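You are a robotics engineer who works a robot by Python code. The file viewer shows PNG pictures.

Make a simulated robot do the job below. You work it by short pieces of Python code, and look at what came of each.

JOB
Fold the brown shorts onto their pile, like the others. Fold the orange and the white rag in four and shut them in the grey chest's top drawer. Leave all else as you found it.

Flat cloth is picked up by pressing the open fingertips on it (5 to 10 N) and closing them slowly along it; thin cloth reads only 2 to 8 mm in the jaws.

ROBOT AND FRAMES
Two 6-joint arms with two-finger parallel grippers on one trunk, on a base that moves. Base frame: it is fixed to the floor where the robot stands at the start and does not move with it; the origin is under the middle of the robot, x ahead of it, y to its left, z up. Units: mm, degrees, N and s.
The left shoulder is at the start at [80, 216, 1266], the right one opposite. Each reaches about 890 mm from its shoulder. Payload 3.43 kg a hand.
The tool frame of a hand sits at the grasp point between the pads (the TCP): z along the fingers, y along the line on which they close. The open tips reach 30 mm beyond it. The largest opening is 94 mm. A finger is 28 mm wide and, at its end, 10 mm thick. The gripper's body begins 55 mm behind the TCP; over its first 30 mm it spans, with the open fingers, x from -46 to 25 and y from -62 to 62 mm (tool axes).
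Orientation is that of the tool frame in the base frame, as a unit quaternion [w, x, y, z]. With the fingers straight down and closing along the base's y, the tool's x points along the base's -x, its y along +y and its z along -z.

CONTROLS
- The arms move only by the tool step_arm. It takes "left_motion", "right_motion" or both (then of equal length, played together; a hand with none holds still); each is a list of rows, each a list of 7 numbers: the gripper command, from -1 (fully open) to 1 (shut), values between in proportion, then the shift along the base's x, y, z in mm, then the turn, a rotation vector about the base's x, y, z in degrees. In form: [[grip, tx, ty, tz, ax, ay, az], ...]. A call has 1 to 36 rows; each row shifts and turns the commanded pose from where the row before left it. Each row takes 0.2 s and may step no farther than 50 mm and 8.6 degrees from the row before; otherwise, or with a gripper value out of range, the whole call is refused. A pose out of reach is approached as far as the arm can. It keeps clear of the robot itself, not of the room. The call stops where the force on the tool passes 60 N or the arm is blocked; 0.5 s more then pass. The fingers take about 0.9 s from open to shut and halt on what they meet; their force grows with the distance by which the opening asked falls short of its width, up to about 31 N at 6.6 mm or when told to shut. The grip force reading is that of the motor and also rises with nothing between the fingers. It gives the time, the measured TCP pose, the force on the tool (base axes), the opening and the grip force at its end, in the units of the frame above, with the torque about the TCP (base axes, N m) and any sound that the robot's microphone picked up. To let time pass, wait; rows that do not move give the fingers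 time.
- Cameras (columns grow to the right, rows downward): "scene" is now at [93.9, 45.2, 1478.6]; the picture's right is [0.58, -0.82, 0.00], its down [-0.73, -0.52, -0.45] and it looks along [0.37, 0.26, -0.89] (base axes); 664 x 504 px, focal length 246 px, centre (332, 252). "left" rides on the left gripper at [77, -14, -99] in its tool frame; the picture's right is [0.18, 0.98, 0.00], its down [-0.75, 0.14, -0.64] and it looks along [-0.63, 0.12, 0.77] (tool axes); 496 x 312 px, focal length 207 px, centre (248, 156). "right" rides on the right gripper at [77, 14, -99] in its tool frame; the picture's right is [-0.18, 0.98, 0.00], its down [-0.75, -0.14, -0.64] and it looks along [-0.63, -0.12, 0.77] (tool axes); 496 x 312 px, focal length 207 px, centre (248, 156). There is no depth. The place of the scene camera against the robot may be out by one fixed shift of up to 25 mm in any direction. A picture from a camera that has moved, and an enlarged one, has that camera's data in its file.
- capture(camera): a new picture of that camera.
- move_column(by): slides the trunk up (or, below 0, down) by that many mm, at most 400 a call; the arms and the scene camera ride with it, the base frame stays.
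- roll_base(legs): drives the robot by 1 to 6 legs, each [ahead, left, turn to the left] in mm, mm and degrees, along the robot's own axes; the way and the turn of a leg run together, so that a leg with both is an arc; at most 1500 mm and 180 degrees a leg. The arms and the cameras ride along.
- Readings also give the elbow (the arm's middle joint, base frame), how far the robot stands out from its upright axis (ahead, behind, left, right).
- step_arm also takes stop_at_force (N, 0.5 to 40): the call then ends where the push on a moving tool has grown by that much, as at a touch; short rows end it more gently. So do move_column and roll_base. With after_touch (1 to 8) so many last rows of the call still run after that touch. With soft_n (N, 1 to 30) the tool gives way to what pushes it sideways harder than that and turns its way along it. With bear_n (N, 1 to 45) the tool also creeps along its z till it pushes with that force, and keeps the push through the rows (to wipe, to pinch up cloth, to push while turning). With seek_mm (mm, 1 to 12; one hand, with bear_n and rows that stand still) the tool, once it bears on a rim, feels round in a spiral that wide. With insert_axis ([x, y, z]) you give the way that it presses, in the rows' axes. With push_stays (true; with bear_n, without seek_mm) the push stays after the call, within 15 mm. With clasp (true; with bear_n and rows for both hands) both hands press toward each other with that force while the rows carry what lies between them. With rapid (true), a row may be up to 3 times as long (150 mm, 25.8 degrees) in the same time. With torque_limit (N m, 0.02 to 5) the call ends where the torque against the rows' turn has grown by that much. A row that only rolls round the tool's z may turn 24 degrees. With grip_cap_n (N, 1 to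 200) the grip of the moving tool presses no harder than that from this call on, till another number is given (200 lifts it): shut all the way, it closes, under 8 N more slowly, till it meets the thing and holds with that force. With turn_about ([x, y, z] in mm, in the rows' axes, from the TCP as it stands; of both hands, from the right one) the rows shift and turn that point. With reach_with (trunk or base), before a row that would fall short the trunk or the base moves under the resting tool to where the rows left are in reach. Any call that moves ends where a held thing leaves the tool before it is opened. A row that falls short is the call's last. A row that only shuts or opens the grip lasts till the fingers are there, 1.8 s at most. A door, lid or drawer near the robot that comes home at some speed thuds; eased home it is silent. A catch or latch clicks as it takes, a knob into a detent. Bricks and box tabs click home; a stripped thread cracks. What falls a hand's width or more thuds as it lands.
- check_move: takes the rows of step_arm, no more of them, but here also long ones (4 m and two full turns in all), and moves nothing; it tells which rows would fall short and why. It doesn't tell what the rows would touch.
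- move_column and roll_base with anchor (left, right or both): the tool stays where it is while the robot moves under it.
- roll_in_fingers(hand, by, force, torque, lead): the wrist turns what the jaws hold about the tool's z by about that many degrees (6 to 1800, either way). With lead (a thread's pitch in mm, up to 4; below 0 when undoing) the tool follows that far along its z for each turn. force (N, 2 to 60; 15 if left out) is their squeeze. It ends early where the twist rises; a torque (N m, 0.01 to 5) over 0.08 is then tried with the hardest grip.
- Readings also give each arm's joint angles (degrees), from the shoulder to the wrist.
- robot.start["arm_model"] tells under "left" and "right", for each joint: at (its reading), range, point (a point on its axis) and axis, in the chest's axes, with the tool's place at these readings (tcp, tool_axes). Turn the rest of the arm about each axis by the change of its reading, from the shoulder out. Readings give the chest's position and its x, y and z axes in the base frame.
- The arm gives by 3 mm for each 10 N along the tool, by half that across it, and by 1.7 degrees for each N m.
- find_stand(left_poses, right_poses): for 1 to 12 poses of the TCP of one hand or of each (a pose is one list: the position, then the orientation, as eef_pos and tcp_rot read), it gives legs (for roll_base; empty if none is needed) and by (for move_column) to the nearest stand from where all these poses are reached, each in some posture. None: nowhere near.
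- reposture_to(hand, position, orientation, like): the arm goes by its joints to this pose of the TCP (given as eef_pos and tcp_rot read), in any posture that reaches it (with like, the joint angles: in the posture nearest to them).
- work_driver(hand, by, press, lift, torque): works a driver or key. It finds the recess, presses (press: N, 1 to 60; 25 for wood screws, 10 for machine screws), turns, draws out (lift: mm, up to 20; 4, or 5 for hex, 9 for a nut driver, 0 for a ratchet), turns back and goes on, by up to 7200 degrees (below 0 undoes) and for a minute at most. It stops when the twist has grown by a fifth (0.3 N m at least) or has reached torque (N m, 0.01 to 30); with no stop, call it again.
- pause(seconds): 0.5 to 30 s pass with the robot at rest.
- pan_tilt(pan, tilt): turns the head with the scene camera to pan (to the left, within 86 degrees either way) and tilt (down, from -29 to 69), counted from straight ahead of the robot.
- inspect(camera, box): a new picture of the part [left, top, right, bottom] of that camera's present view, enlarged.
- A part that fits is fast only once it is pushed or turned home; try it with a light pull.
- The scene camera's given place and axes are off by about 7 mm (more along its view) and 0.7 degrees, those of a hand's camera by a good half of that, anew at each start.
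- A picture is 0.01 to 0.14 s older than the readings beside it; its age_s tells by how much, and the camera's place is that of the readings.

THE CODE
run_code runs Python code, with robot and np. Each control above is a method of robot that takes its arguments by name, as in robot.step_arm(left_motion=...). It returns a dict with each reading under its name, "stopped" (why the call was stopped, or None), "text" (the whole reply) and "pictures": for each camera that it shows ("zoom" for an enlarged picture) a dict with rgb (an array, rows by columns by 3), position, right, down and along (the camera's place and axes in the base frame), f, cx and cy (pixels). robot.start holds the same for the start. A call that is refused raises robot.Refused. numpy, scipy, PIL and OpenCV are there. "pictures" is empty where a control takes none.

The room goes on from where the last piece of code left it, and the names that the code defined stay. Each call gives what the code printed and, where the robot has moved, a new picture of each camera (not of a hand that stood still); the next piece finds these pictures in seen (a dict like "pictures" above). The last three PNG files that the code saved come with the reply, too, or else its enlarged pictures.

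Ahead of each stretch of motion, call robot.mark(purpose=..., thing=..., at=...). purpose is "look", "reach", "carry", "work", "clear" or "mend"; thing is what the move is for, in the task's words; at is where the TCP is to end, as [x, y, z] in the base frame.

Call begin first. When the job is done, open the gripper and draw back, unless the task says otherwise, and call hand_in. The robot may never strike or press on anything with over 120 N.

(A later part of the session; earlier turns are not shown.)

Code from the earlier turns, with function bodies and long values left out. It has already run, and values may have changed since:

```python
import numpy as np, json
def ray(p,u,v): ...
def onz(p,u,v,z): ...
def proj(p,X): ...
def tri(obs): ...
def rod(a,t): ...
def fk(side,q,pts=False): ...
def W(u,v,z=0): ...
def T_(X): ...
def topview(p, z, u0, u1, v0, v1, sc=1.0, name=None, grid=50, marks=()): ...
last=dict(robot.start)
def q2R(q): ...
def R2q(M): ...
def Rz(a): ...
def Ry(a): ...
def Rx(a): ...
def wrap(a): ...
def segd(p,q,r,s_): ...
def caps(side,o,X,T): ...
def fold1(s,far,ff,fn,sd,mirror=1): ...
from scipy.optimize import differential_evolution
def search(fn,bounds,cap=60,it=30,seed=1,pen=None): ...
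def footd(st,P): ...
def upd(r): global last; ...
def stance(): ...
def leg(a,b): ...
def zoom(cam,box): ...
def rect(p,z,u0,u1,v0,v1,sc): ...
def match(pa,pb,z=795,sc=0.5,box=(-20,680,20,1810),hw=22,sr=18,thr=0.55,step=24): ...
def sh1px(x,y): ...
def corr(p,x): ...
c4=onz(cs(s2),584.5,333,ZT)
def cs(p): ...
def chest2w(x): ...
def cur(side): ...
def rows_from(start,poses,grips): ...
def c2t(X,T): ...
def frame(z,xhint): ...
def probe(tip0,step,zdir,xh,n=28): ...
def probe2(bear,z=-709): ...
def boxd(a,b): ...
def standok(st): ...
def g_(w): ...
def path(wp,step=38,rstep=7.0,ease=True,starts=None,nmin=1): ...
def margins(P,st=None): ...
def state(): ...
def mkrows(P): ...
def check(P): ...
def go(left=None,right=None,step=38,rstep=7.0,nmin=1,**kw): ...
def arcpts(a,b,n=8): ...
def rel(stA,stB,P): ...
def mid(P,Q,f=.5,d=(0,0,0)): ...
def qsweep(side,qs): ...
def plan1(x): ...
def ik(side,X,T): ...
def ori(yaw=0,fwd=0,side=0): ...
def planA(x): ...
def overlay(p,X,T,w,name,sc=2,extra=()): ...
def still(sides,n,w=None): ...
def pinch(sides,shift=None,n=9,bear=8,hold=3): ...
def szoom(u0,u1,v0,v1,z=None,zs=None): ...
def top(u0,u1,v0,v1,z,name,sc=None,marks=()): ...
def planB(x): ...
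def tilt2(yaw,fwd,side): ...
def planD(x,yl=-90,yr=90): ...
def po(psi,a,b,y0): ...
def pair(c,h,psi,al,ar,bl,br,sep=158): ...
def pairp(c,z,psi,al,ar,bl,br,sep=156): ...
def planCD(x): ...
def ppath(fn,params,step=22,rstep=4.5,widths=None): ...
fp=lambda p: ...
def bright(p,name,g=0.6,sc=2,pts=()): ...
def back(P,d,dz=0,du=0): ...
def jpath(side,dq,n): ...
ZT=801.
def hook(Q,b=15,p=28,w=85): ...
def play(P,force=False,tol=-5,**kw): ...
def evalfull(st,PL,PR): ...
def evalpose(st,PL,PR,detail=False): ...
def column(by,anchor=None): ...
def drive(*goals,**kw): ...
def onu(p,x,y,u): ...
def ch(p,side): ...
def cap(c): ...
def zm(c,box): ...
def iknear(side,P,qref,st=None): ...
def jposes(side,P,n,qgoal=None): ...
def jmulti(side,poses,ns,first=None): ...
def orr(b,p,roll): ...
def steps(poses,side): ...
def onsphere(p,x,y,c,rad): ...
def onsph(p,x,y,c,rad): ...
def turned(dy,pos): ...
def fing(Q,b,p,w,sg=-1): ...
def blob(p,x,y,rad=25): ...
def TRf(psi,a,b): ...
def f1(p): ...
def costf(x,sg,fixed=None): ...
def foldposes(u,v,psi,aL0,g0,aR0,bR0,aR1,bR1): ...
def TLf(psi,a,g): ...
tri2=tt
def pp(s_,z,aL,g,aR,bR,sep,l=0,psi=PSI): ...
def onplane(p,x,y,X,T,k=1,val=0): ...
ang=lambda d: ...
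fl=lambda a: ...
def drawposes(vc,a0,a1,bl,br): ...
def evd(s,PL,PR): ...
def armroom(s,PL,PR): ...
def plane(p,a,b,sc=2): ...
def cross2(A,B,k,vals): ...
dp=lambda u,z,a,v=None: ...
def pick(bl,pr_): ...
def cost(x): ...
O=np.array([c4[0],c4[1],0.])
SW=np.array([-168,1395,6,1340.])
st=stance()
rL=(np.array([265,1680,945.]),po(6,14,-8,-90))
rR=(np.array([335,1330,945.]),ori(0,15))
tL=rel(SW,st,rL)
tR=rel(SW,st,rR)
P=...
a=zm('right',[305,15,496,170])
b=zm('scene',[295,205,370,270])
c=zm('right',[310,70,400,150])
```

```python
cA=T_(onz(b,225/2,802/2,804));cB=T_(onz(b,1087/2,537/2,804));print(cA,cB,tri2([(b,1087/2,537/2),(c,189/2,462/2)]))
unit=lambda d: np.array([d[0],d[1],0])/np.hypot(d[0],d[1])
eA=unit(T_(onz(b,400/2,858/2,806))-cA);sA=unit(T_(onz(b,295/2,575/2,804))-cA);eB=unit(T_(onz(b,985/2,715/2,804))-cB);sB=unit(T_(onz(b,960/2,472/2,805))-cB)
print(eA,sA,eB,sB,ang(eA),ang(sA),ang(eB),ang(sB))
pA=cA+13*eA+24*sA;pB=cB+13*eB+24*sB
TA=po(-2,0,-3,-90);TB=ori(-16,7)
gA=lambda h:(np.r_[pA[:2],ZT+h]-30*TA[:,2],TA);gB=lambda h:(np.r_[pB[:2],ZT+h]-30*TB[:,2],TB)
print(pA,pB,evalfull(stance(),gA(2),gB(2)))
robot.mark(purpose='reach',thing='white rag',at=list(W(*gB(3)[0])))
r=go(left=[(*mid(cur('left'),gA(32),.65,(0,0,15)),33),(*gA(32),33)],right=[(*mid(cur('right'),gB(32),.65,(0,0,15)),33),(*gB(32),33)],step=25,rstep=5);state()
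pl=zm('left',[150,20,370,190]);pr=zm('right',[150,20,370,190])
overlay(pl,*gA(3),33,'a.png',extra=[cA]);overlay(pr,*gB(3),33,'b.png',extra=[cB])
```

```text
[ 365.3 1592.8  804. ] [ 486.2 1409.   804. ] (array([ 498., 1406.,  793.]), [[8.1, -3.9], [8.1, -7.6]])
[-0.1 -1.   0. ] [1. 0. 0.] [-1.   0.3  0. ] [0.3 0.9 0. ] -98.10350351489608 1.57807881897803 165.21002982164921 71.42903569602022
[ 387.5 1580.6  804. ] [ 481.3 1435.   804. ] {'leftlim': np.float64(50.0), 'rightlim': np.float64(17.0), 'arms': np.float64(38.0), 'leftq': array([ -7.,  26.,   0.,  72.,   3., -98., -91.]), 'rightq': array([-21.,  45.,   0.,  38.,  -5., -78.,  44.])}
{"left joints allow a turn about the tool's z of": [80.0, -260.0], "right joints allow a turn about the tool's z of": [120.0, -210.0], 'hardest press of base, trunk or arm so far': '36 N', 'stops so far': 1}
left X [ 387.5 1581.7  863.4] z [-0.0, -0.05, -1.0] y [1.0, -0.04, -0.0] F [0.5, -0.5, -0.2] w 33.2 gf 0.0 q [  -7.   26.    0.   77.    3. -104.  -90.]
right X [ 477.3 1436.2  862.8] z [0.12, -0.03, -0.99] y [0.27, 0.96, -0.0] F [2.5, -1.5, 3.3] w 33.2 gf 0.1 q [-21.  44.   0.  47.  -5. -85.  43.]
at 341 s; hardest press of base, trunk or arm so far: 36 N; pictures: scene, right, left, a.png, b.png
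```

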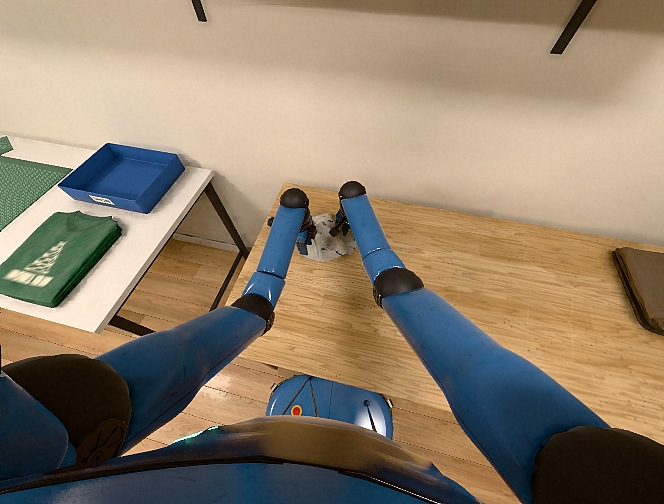

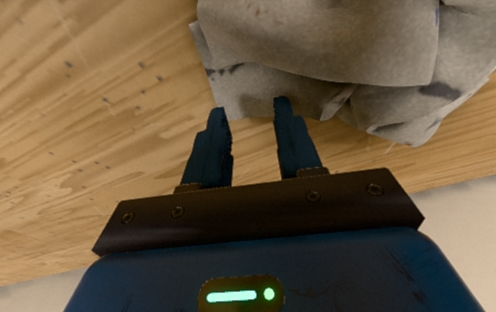

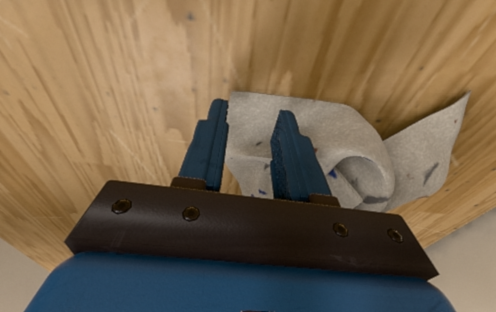

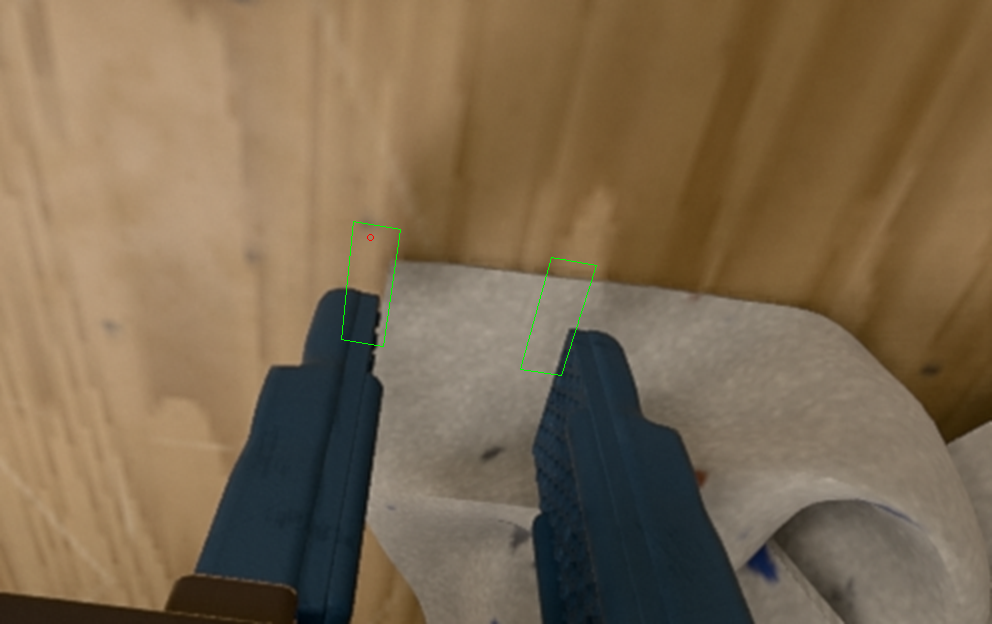

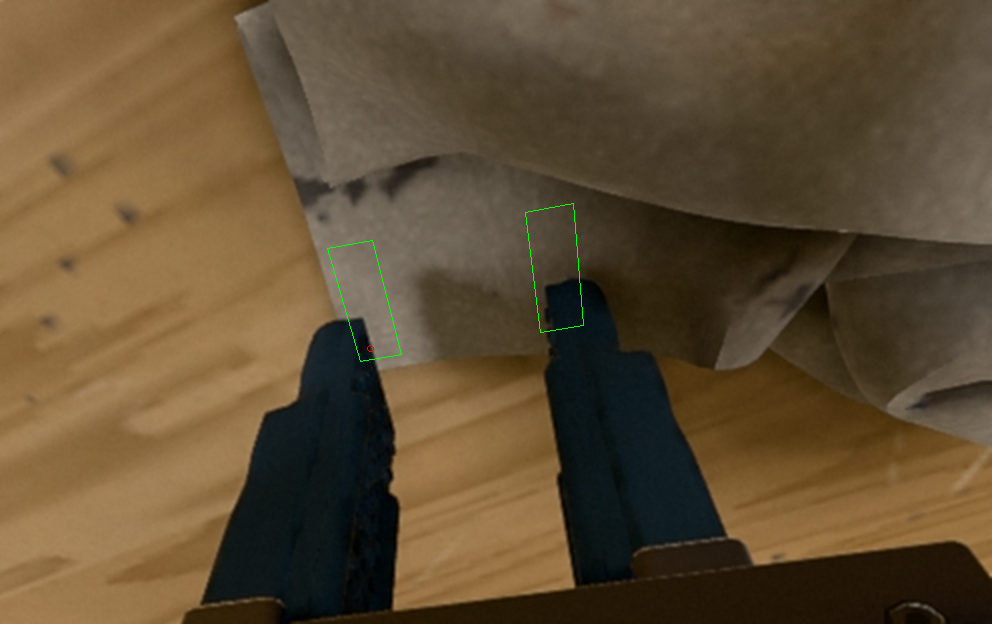

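```python
cA2=T_(onz(pl,388/2,260/2,803));cB2=T_(onz(pr,355/2,372/2,803));print(cA2,cB2)
pA=cA2+13*eA+24*sA;pB=cB2+14*eB+25*sB;TB=ori(-16,10)
print(pA,pB,evalfull(stance(),gA(2),gB(2)))
r=go(left=[(*gA(7),33)],right=[(*gB(8),33)],step=10,rstep=3)
r=upd(robot.step_arm(**still(('left','right'),5),bear_n=7));state()
bright(zm('left',[170,50,340,170]),'a.png',g=.8,sc=1)
bright(zm('right',[170,50,340,170]),'b.png',g=.7,sc=1)
```

```text
[ 369.5 1587.9  803. ] [ 491.  1401.7  803. ]
[ 391.6 1575.7  803. ] [ 485.5 1429.   803. ] {'leftlim': np.float64(52.0), 'rightlim': np.float64(23.0), 'arms': np.float64(37.0), 'leftq': array([ -8.,  26.,   0.,  71.,   3., -98., -90.]), 'rightq': array([-21.,  43.,   0.,  42.,  -7., -78.,  44.])}
{"left joints allow a turn about the tool's z of": [80.0, -260.0], "right joints allow a turn about the tool's z of": [120.0, -210.0], 'hardest press of base, trunk or arm so far': '36 N', 'stops so far': 1}
left X [ 391.9 1576.7  831.9] z [0.01, -0.05, -1.0] y [1.0, -0.04, 0.01] F [1.8, -0.3, 7.5] w 33.4 gf 0.0 q [ -8.  26.   0.  71.   3. -97. -90.]
right X [ 481.6 1430.1  834.1] z [0.16, -0.05, -0.99] y [0.28, 0.96, 0.0] F [1.6, -1.5, 3.9] w 33.2 gf 0.1 q [-21.  43.   0.  42.  -7. -78.  44.]
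at 344 s; hardest press of base, trunk or arm so far: 36 N; pictures: scene, right, left, a.png, b.png
```

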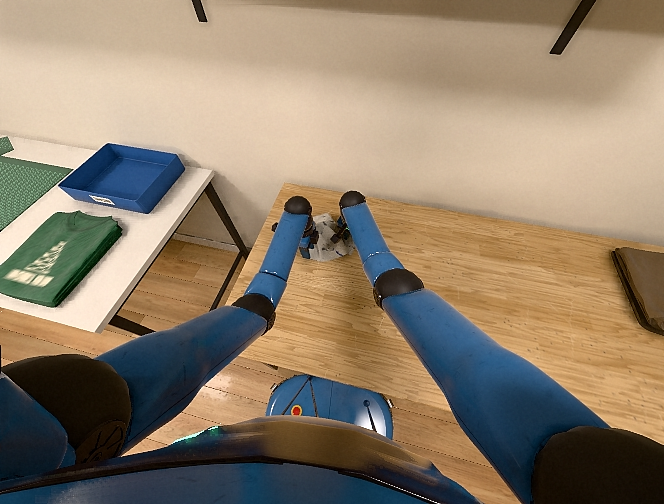

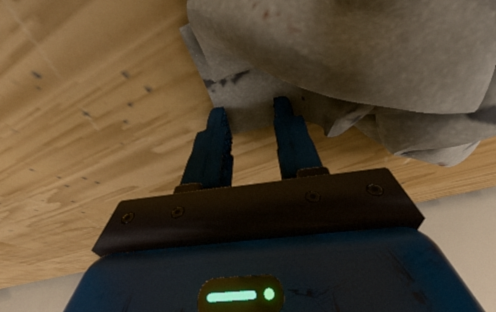

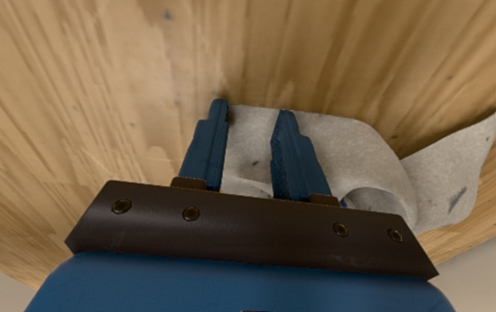

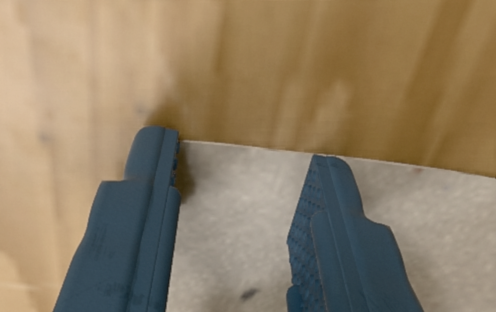

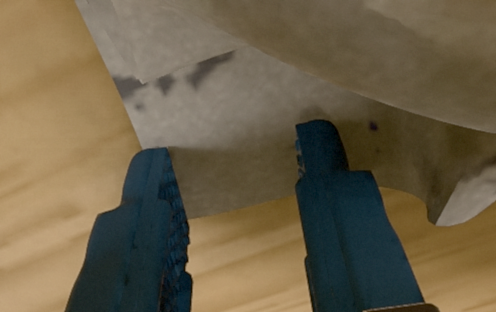

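```python
r=upd(robot.step_arm(**still(('left','right'),3),bear_n=8));state()
if last['right_ft_force'][2]>6.5:
    r=pinch(('left','right'),n=5,bear=8,hold=4)
bright(zm('left',[170,50,340,170]),'a.png',g=.8,sc=2)
bright(zm('right',[170,50,340,170]),'b.png',g=.7,sc=2)
```

```text
left X [ 391.8 1576.7  831.9] z [0.01, -0.05, -1.0] y [1.0, -0.04, 0.01] F [2.9, -0.5, 6.7] w 33.2 gf 0.2 q [ -8.  26.   0.  71.   3. -97. -90.]
right X [ 481.9 1430.1  833.6] z [0.16, -0.04, -0.99] y [0.28, 0.96, 0.0] F [1.2, -1.0, 8.2] w 33.2 gf 0.0 q [-21.  43.   0.  41.  -7. -77.  44.]
None
left X [ 392.3 1576.9  832. ] z [0.01, -0.05, -1.0] y [1.0, -0.04, 0.01] F [2.8, -0.8, 7.8] w 0.0 gf 19.7 q [ -8.  26.   0.  71.   3. -97. -90.]
right X [ 482.8 1430.2  833.7] z [0.17, -0.04, -0.98] y [0.28, 0.96, 0.01] F [2.6, 0.1, 9.1] w 2.0 gf 30.2 q [-21.  43.   0.  42.  -7. -77.  44.]
at 348 s; hardest press of base, trunk or arm so far: 36 N; pictures: scene, right, left, a.png, b.png
```

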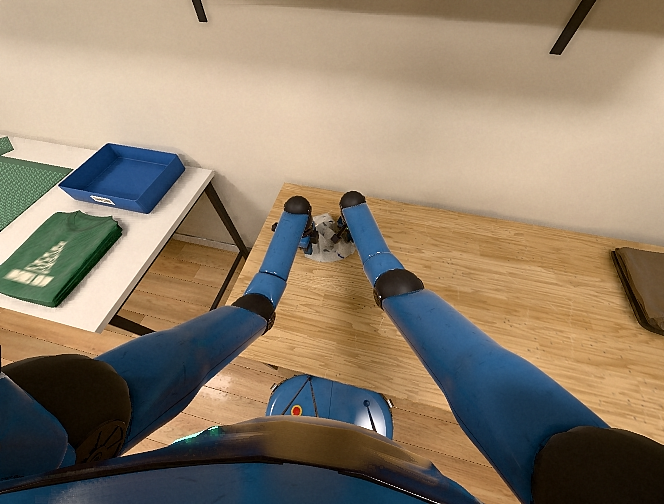

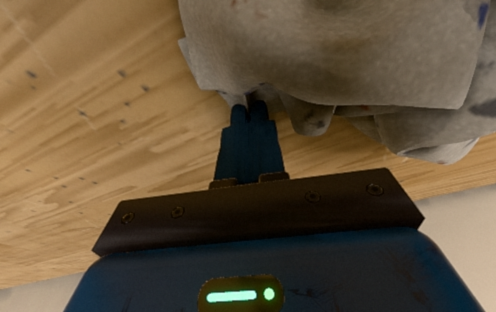

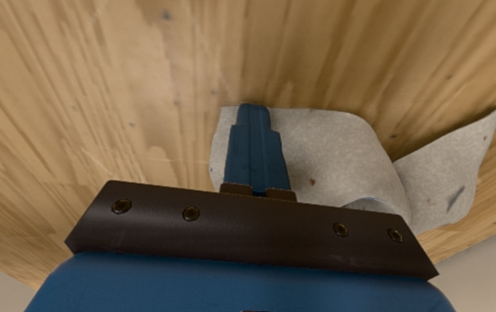

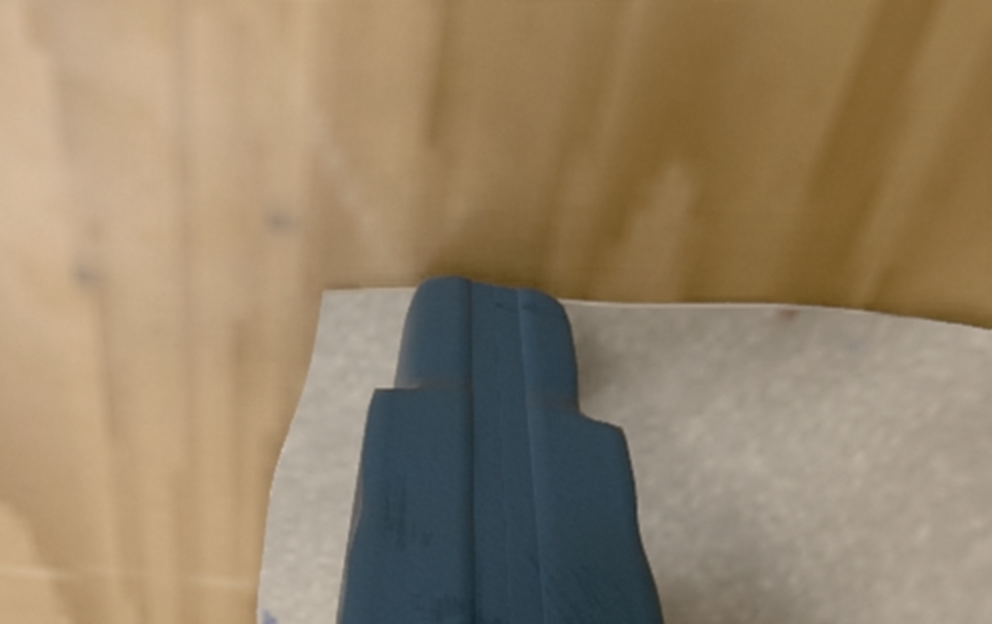

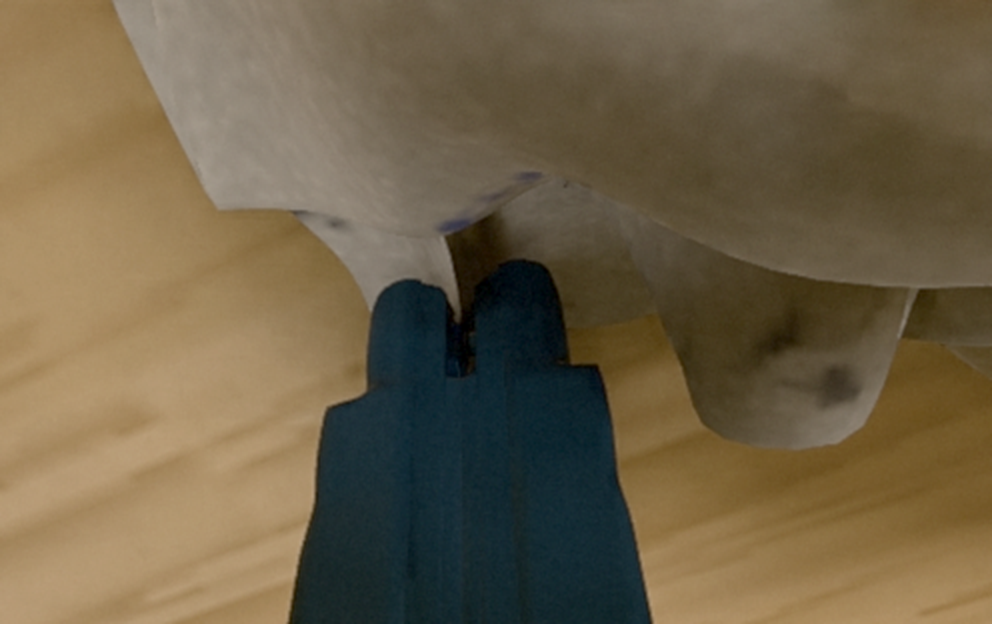

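```python
pl=zm('left',[170,50,340,170])
cA3=T_(onz(pl,322/2,290/2,803));sA=unit(T_(onz(pl,780/2,303/2,803))-cA3);eA=unit(T_(onz(pl,285/2,440/2,803))-cA3);print(cA3,ang(sA),ang(eA))
sA=unit([1,.0]);eA=unit([0,-1])
pA=cA3+16*eA+31*sA;TA=po(0,0,0,-90);print(pA)
robot.mark(purpose='mend',thing='white rag',at=list(W(*gA(2)[0])))
XL,TL=cur('left')
P=path({'left':[(XL+[0,0,6],TL,0),(*gA(12),34),(*gA(6),34)]},step=6)
print(np.round(P['left'][1]))
P['left']=(P['left'][0],np.where(np.arange(len(P['left'][1]))<2,0.,34.));print([np.round(p[0]).tolist() for p in P['left'][0]])
r=play(P,hold=1)
r=upd(robot.step_arm(**still(('left',),5),bear_n=8));state()
bright(zm('left',[170,50,340,170]),'a.png',g=.8,sc=2)
```

```text
[ 370.3 1586.9  803. ] 6.571508432838505 -98.72035646620823
[ 401.3 1570.9  803. ]
[ 0. 17. 34. 34.]
[[392.0, 1577.0, 836.0], [397.0, 1574.0, 841.0], [401.0, 1571.0, 842.0], [401.0, 1571.0, 837.0]]
{"left joints allow a turn about the tool's z of": [80.0, -250.0], 'hardest press of base, trunk or arm so far': '36 N', 'stops so far': 1}
left X [ 401.9 1570.8  831.7] z [-0.0, -0.0, -1.0] y [1.0, 0.01, -0.0] F [0.2, -0.4, 7.6] w 33.8 gf 0.1 q [ -9.  29.   0.  67.   0. -96. -87.]
right X [ 482.6 1430.1  833.7] z [0.17, -0.04, -0.98] y [0.28, 0.96, 0.01] F [2.5, -0.6, 9.0] w 2.0 gf 31.4 q [-21.  43.   0.  42.  -7. -77.  44.]
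at 351 s; hardest press of base, trunk or arm so far: 36 N; pictures: scene, left, a.png
```

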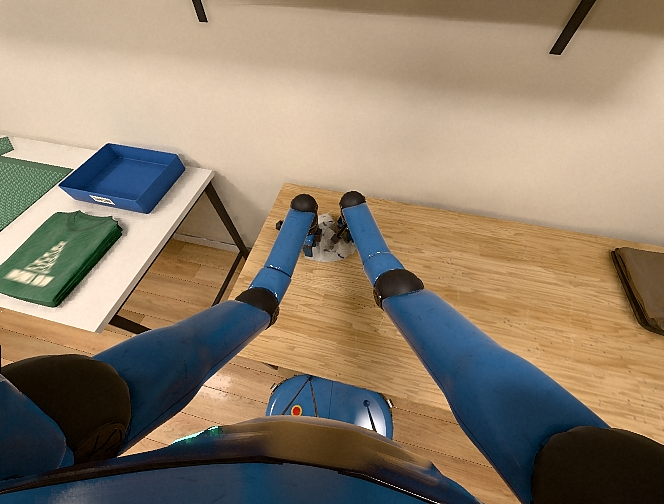

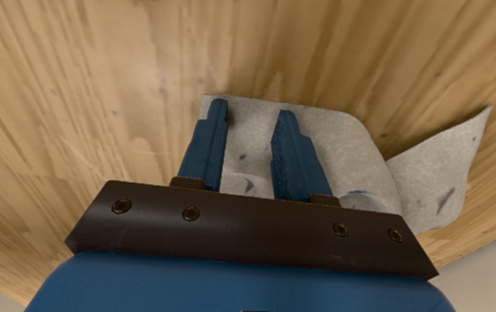

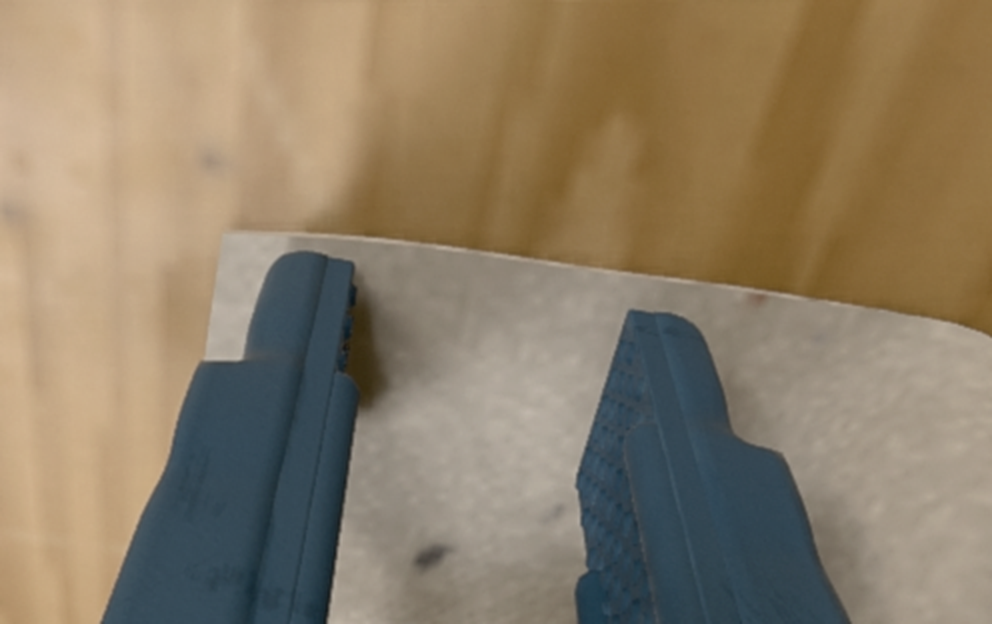

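```python
r=pinch(('left',),n=5,bear=9,hold=4)
bright(zm('left',[170,50,340,170]),'a.png',g=.8,sc=2)
```

```text
None
left X [ 402.8 1570.9  831.7] z [-0.0, -0.0, -1.0] y [1.0, 0.0, -0.0] F [1.7, 0.0, 9.5] w 1.6 gf 30.9 q [ -9.  29.   0.  67.   0. -96. -87.]
right X [ 482.5 1430.   833.7] z [0.17, -0.04, -0.98] y [0.28, 0.96, 0.01] F [3.0, -0.9, 8.2] w 2.0 gf 31.2 q [-21.  43.   0.  42.  -7. -77.  44.]
at 355 s; hardest press of base, trunk or arm so far: 36 N; pictures: scene, left, a.png
```

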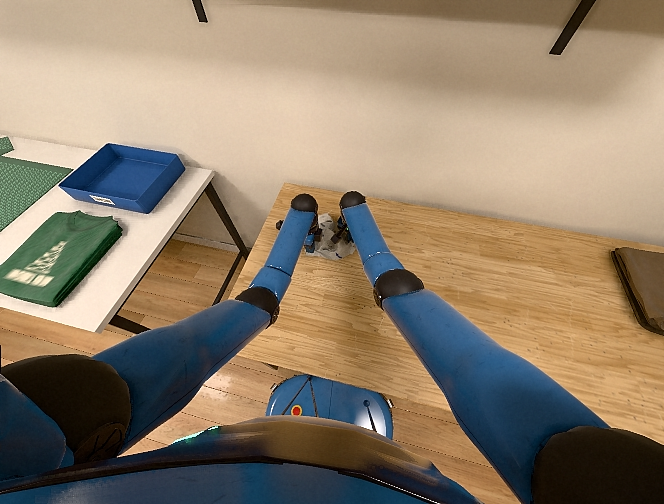

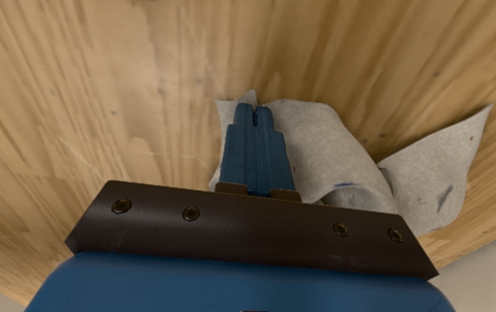

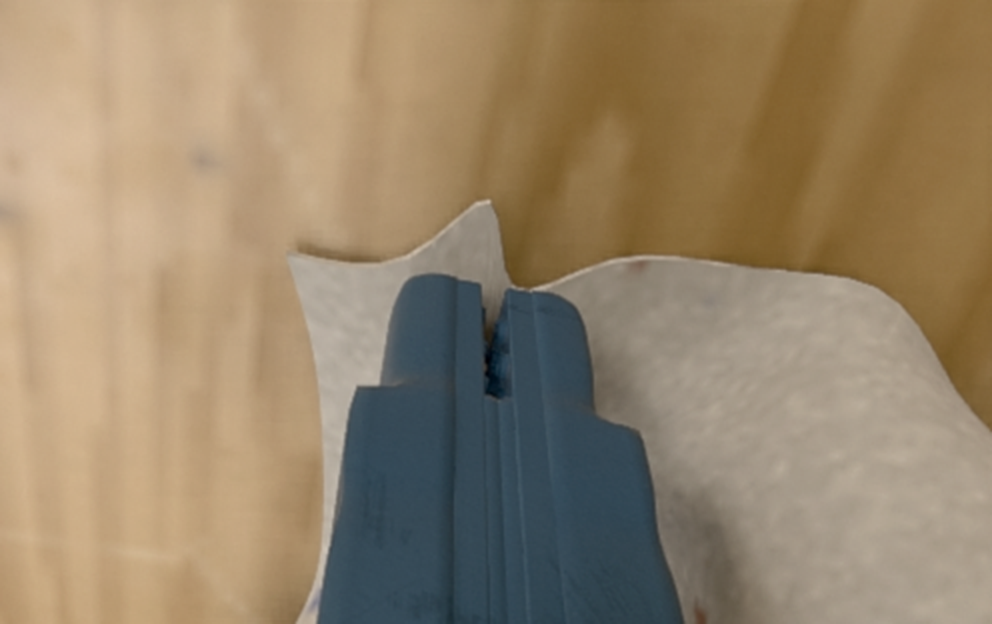

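```python
def f3(p):
    u,v,z,psi,aL,aR,bl,br,sep=p;d=Rz(psi)@[0,sep/2,0];c=np.array([u,v,z],float);TL=po(psi,aL,bl,-90);TR=po(psi,aR,br,-90)
    return (c+d-30*TL[:,2],TL),(c-d-30*TR[:,2],TR)
PSI=23;fdir=Rz(PSI)@[1,0,0];ldir=Rz(PSI)@[0,1,0];c0=np.array([290,1280.])
def p3(s_,z,a,sep,l=0,b=6,psi=None):
    c=c0+s_*fdir[:2]+l*ldir[:2];return [c[0],c[1],z,PSI if psi is None else psi,a,a,-b,b,sep]
st=stance()
for zt in (1430,1460):
    print(zt)
    for p in (p3(0,1100,36,250),p3(170,950,15,265),p3(25,850,15,265),p3(25,812,10,265)):
        print(evalfull(np.r_[st[:3],zt],*f3(p)))
```

```text
1430
{'leftlim': np.float64(5.0), 'leftbody': np.float64(-4.0), 'rightlim': np.float64(14.0), 'leftq': array([ -52.,    8.,    0.,  130.,  -33., -113.,  -44.]), 'rightq': array([  22.,    6.,    0.,  133.,   28., -110.,   67.])}
{'leftq': array([-23.,  20.,   0.,  89.,  -5., -94., -53.]), 'rightq': array([  6.,  30.,   0.,  74.,  11., -92.,  69.])}
{'leftlim': np.float64(58.0), 'leftbody': np.float64(25.0), 'leftq': array([-37.,   2.,   0.,  95.,  -8., -84., -37.]), 'rightq': array([ 13.,   7.,   0.,  90.,  13., -87.,  60.])}
{'leftbody': np.float64(26.0), 'leftq': array([-34.,   5.,   0.,  87.,  -4., -80., -39.]), 'rightq': array([ 12.,  10.,   0.,  80.,  10., -84.,  60.])}
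1460
{'leftlim': np.float64(12.0), 'leftbody': np.float64(-3.0), 'rightlim': np.float64(30.0), 'leftq': array([ -52.,    5.,    0.,  127.,  -32., -108.,  -40.]), 'rightq': array([  22.,    2.,    0.,  131.,   27., -105.,   64.])}
{'leftq': array([-23.,  20.,   0.,  85.,  -5., -89., -52.]), 'rightq': array([  6.,  29.,   0.,  70.,  11., -87.,  68.])}
{'leftlim': np.float64(58.0), 'leftbody': np.float64(25.0), 'leftq': array([-37.,   3.,   0.,  90.,  -8., -79., -37.]), 'rightq': array([ 13.,   7.,   0.,  85.,  13., -82.,  58.])}
{'leftbody': np.float64(27.0), 'leftq': array([-34.,   5.,   0.,  81.,  -4., -75., -39.]), 'rightq': array([ 12.,  11.,   0.,  74.,  10., -79.,  59.])}
at 355 s; hardest press of base, trunk or arm so far: 36 N; pictures: none, as the robot has not moved
```

```python
def cost(x):
    u,v,psi,z1,z2,a0,b,bl,br=x;f=Rz(psi)@[1,0,0];s=np.r_[st[:3],z1]
    ps=[[u+f[0]*s_,v+f[1]*s_,z,psi,a,a,-b,b,265] for s_,z,a in((0,1100,a0),(170,950,15),(25,830,10))]
    m=min(evalpose(s,*f3(p)) for p in ps)
    m2=evalpose(np.r_[st[:3],z2],*pairp([u+88*f[0],v+88*f[1]],ZT+9,psi-90,0,0,bl,br,125))
    return -min(m,m2,38)+.1*a0+.02*(z1-z2)+.15*(abs(bl)+abs(br))+.1*b
res=differential_evolution(cost,[(240,380),(1250,1420),(5,40),(1380,1500),(1240,1380),(20,50),(0,15),(-8,0),(0,14)],maxiter=30,popsize=8,seed=1,polish=False)
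x=res.x;print(np.round(x),-res.fun)
u,v,psi,z1,z2,a0,b,bl,br=x;f=Rz(psi)@[1,0,0]
for s_,z,a in((0,1100,a0),(170,950,15),(25,830,10)): print(evalfull(np.r_[st[:3],z1],*f3([u+f[0]*s_,v+f[1]*s_,z,psi,a,a,-b,b,265])))
print(evalfull(np.r_[st[:3],z2],*pairp([u+88*f[0],v+88*f[1]],ZT+9,psi-90,0,0,bl,br,125)))
```

```text
[ 304. 1403.   29. 1481. 1281.   32.    6.   -6.   14.] 19.31697561763938
{'leftlim': np.float64(30.0), 'leftbody': np.float64(30.0), 'rightlim': np.float64(43.0), 'leftq': array([ -32.,   -5.,    0.,  136.,  -22., -105.,  -48.]), 'rightq': array([   1.,    7.,    0.,  123.,   18., -101.,   73.])}
{'rightlim': np.float64(36.0), 'leftq': array([ -7.,  15.,   0.,  87.,  -2., -87., -62.]), 'rightq': array([ -9.,  38.,   0.,  50.,  10., -76.,  74.])}
{'leftbody': np.float64(41.0), 'leftq': array([-17.,  -1.,   0.,  87.,  -2., -75., -51.]), 'rightq': array([ -5.,  17.,   0.,  64.,   9., -73.,  70.])}
{'leftlim': np.float64(42.0), 'rightlim': np.float64(43.0), 'rightbody': np.float64(57.0), 'arms': np.float64(32.0), 'leftq': array([ -17.,   43.,    0.,   53.,    4., -101., -140.]), 'rightq': array([ -25.,   12.,    0.,  102.,   -1., -101.,    3.])}
at 355 s; hardest press of base, trunk or arm so far: 36 N; pictures: none, as the robot has not moved
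```

```python
PSI=28;fdir=Rz(PSI)@[1,0,0];ldir=Rz(PSI)@[0,1,0];c0=np.array([300,1398.])
pH=p3(8,1105,33,248);GL,GR=f3(pH)
robot.mark(purpose='work',thing='white rag',at=list(W(*GR[0])))
r=column(135);state()
print(evalfull(stance(),GL,GR))
P=path({'left':[(*mid(cur('left'),GL,.5,(8,0,22)),0),(*GL,0)],'right':[(*mid(cur('right'),GR,.5,(8,0,22)),0),(*GR,0)]},step=17,rstep=4.5)
print(margins(P),[round(np.linalg.norm(a[0]+30*a[1][:,2]-b[0]-30*b[1][:,2])) for a,b in zip(P['left'][0],P['right'][0])])
r=play(P,hold=2);state()
q=zm('scene',[250,170,450,320]);bright(q,'a.png',g=1,sc=2)
```

```text
column None [-177.9 1376.3    6.3 1474.1]
left X [ 401.9 1571.5  960.4] z [-0.01, -0.01, -1.0] y [1.0, 0.0, -0.01] F [0.9, -1.2, -2.1] w 1.6 gf 31.0 q [ -9.  29.   0.  66.   0. -96. -87.]
right X [ 482.6 1429.8  964.5] z [0.17, -0.04, -0.98] y [0.28, 0.96, 0.0] F [2.3, -1.2, 4.1] w 2.0 gf 31.0 q [-21.  43.   0.  41.  -7. -77.  44.]
{'leftlim': np.float64(26.0), 'leftbody': np.float64(28.0), 'rightlim': np.float64(40.0), 'leftq': array([ -33.,   -3.,    0.,  136.,  -24., -106.,  -49.]), 'rightq': array([  -0.,    7.,    0.,  125.,   17., -102.,   75.])}
[(30, 'rightlim'), (34, 'arms'), (39, 'arms'), (38, 'leftlim'), (35, 'leftlim'), (31, 'leftlim'), (29, 'leftlim'), (27, 'leftlim'), (25, 'leftlim'), (25, 'leftlim'), (25, 'leftlim'), (25, 'leftlim'), (25, 'leftlim'), (25, 'leftlim'), (26, 'leftlim'), (26, 'leftlim')] [169, 173, 177, 182, 187, 191, 197, 202, 207, 213, 219, 225, 231, 238, 245, 248]
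{'left_mean force': [0.97, -0.53, -0.38], 'right_mean force': [3.5, -1.31, 4.37], "left joints allow a turn about the tool's z of": [120.0, -220.0], "right joints allow a turn about the tool's z of": [90.0, -240.0], 'hardest press of base, trunk or arm so far': '36 N', 'stops so far': 1}
left X [ 232.7 1506.4 1130.6] z [0.53, 0.16, -0.83] y [0.74, 0.4, 0.54] F [0.8, -0.3, -0.5] w 1.6 gf 30.7 q [ -33.   -2.    0.  136.  -24. -107.  -49.]
right X [ 352.4 1282.1 1130.2] z [0.43, 0.35, -0.83] y [0.74, 0.4, 0.54] F [3.2, -1.4, 4.2] w 1.9 gf 30.9 q [  -0.    7.    0.  125.   18. -102.   75.]
at 361 s; hardest press of base, trunk or arm so far: 36 N; pictures: scene, right, left, a.png
```

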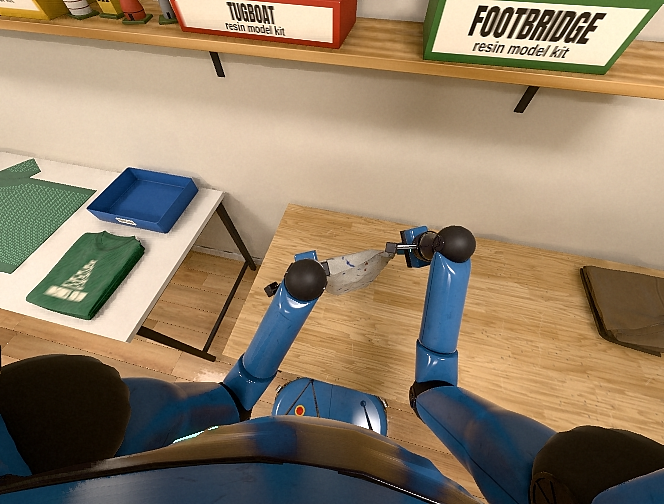

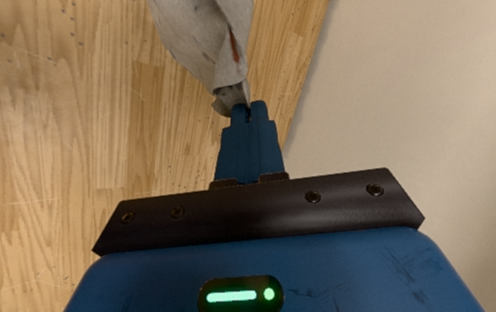

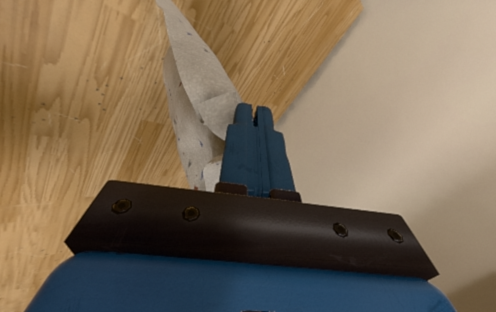

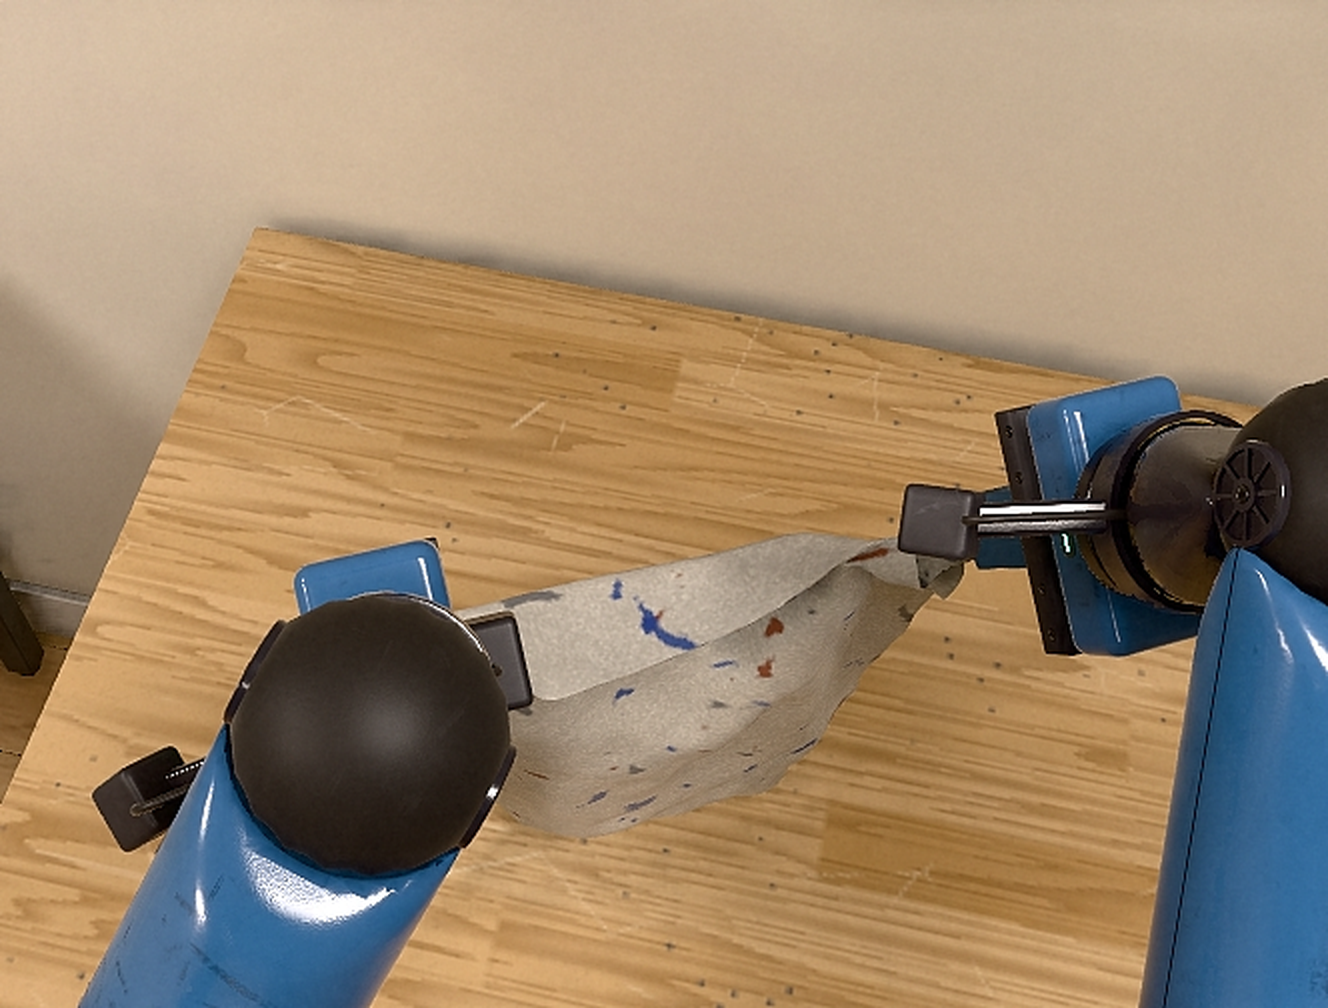

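```python
pl=zm('left',[100,0,340,200]);pr=zm('right',[110,0,330,140]);bright(pl,'a.png',g=.8,sc=2);bright(pr,'b.png',g=.8,sc=2)
q=zm('scene',[315,240,405,305]);bright(q,'c.png',g=1,sc=2)
```

```text
at 363 s; hardest press of base, trunk or arm so far: 36 N; pictures: a.png, b.png, c.png
```

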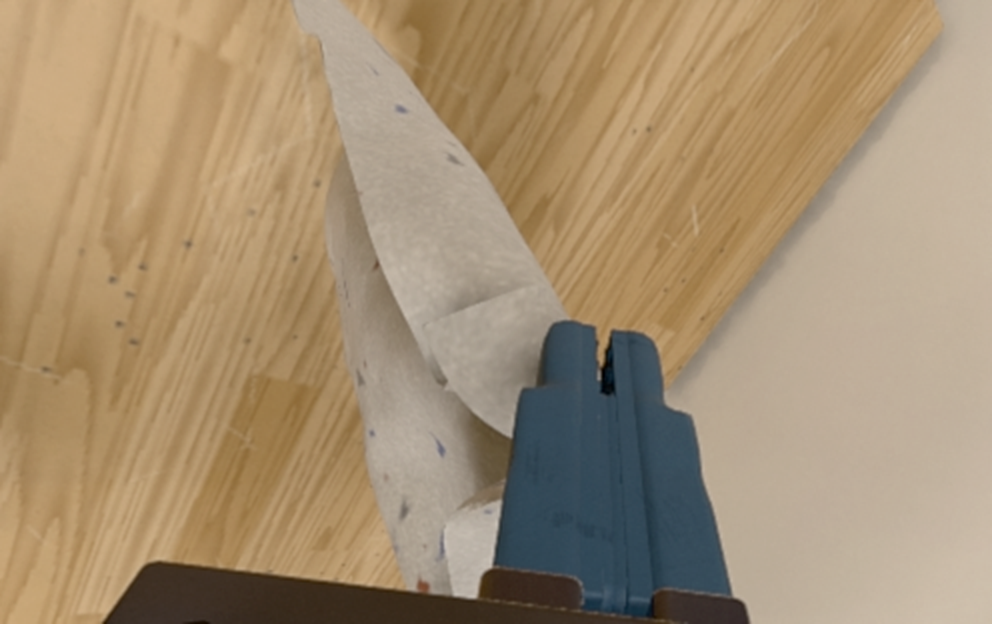

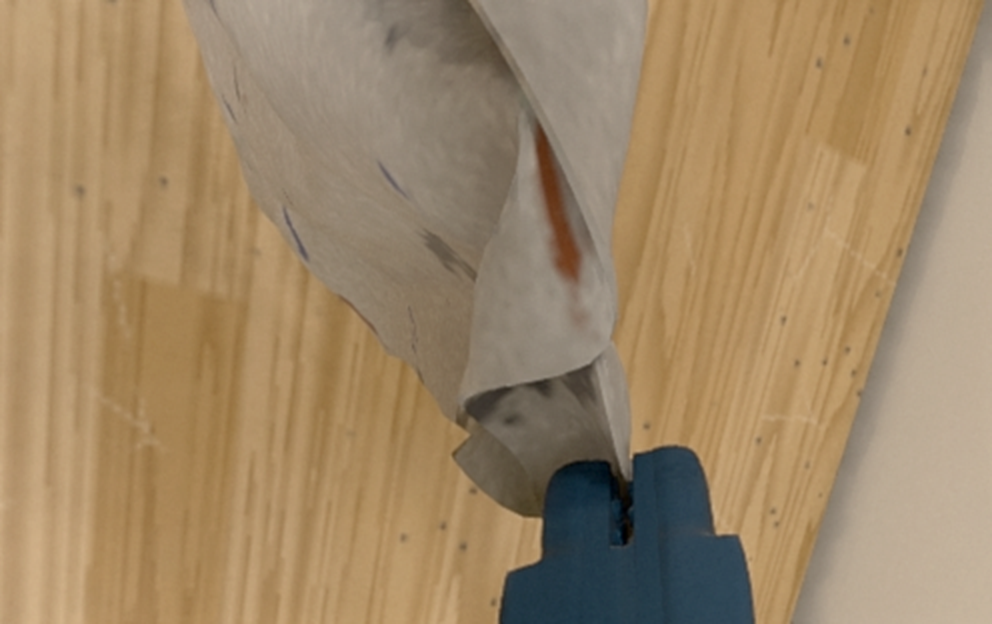

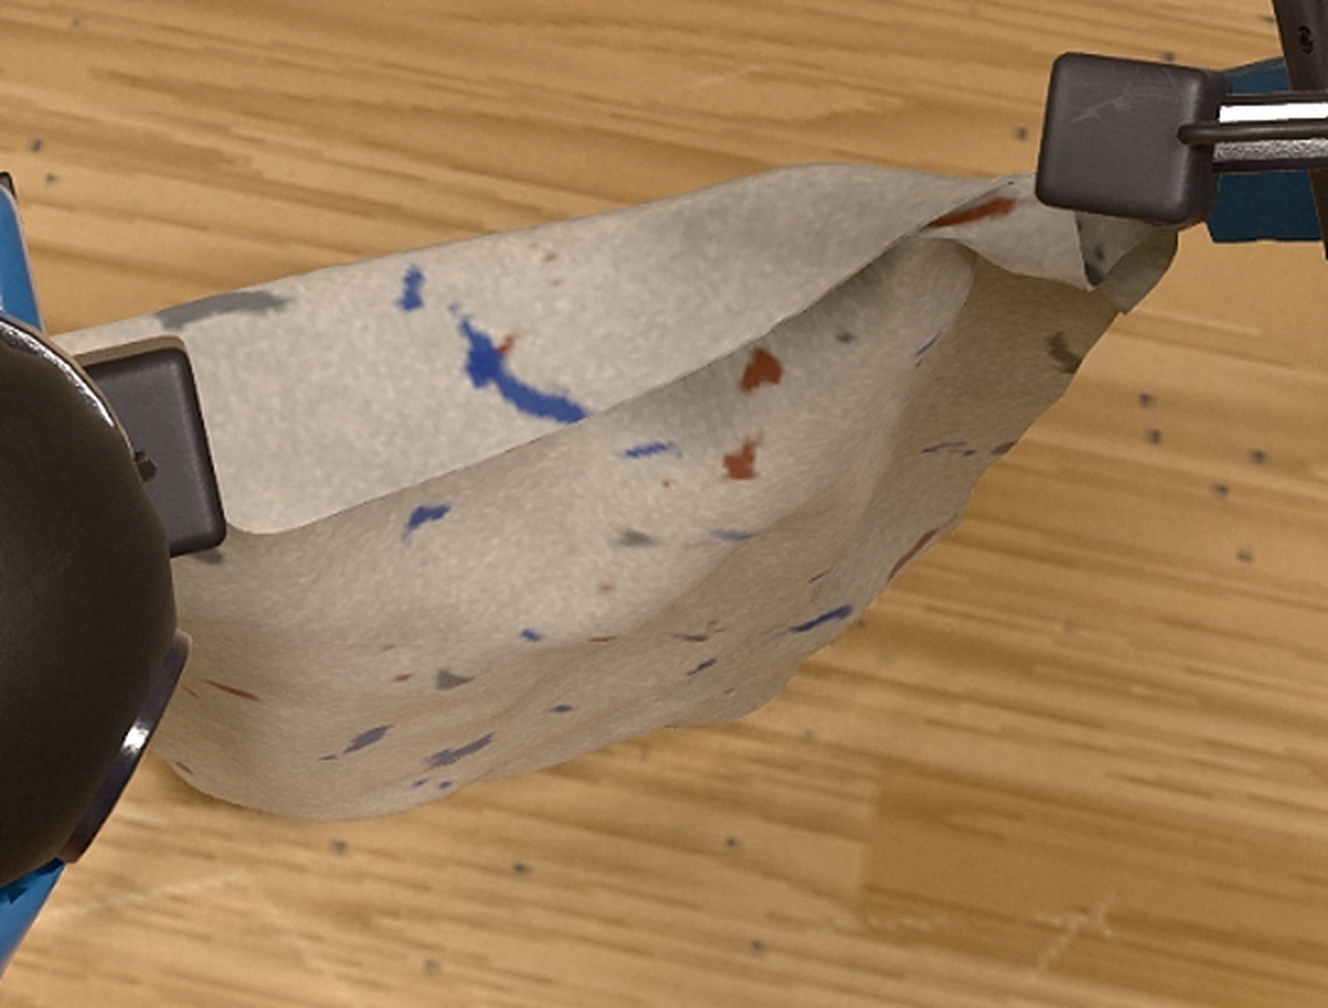

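```python
pH2=p3(8,1112,33,280)
P=ppath(f3,[pH,pH2],step=6);print(margins(P))
r=play(P,hold=2);state()
q=zm('scene',[305,230,415,312]);bright(q,'c.png',g=1,sc=2)
```

```text
[(25, 'leftlim'), (24, 'leftlim'), (23, 'leftlim'), (23, 'leftlim')]
{'left_mean force': [1.7, -1.75, -1.28], 'right_mean force': [3.44, -1.23, 4.2], "left joints allow a turn about the tool's z of": [120.0, -220.0], "right joints allow a turn about the tool's z of": [90.0, -240.0], 'hardest press of base, trunk or arm so far': '36 N', 'stops so far': 1}
left X [ 225.3 1520.2 1136.7] z [0.53, 0.16, -0.83] y [0.74, 0.39, 0.54] F [1.7, -1.8, -1.0] w 1.6 gf 31.3 q [ -31.   -4.    0.  139.  -23. -107.  -51.]
right X [ 359.8 1267.7 1136.9] z [0.43, 0.34, -0.84] y [0.74, 0.39, 0.54] F [3.3, -1.1, 4.1] w 1.9 gf 30.9 q [   2.    8.    0.  124.   19. -103.   74.]
at 364 s; hardest press of base, trunk or arm so far: 36 N; pictures: scene, right, left, c.png
```

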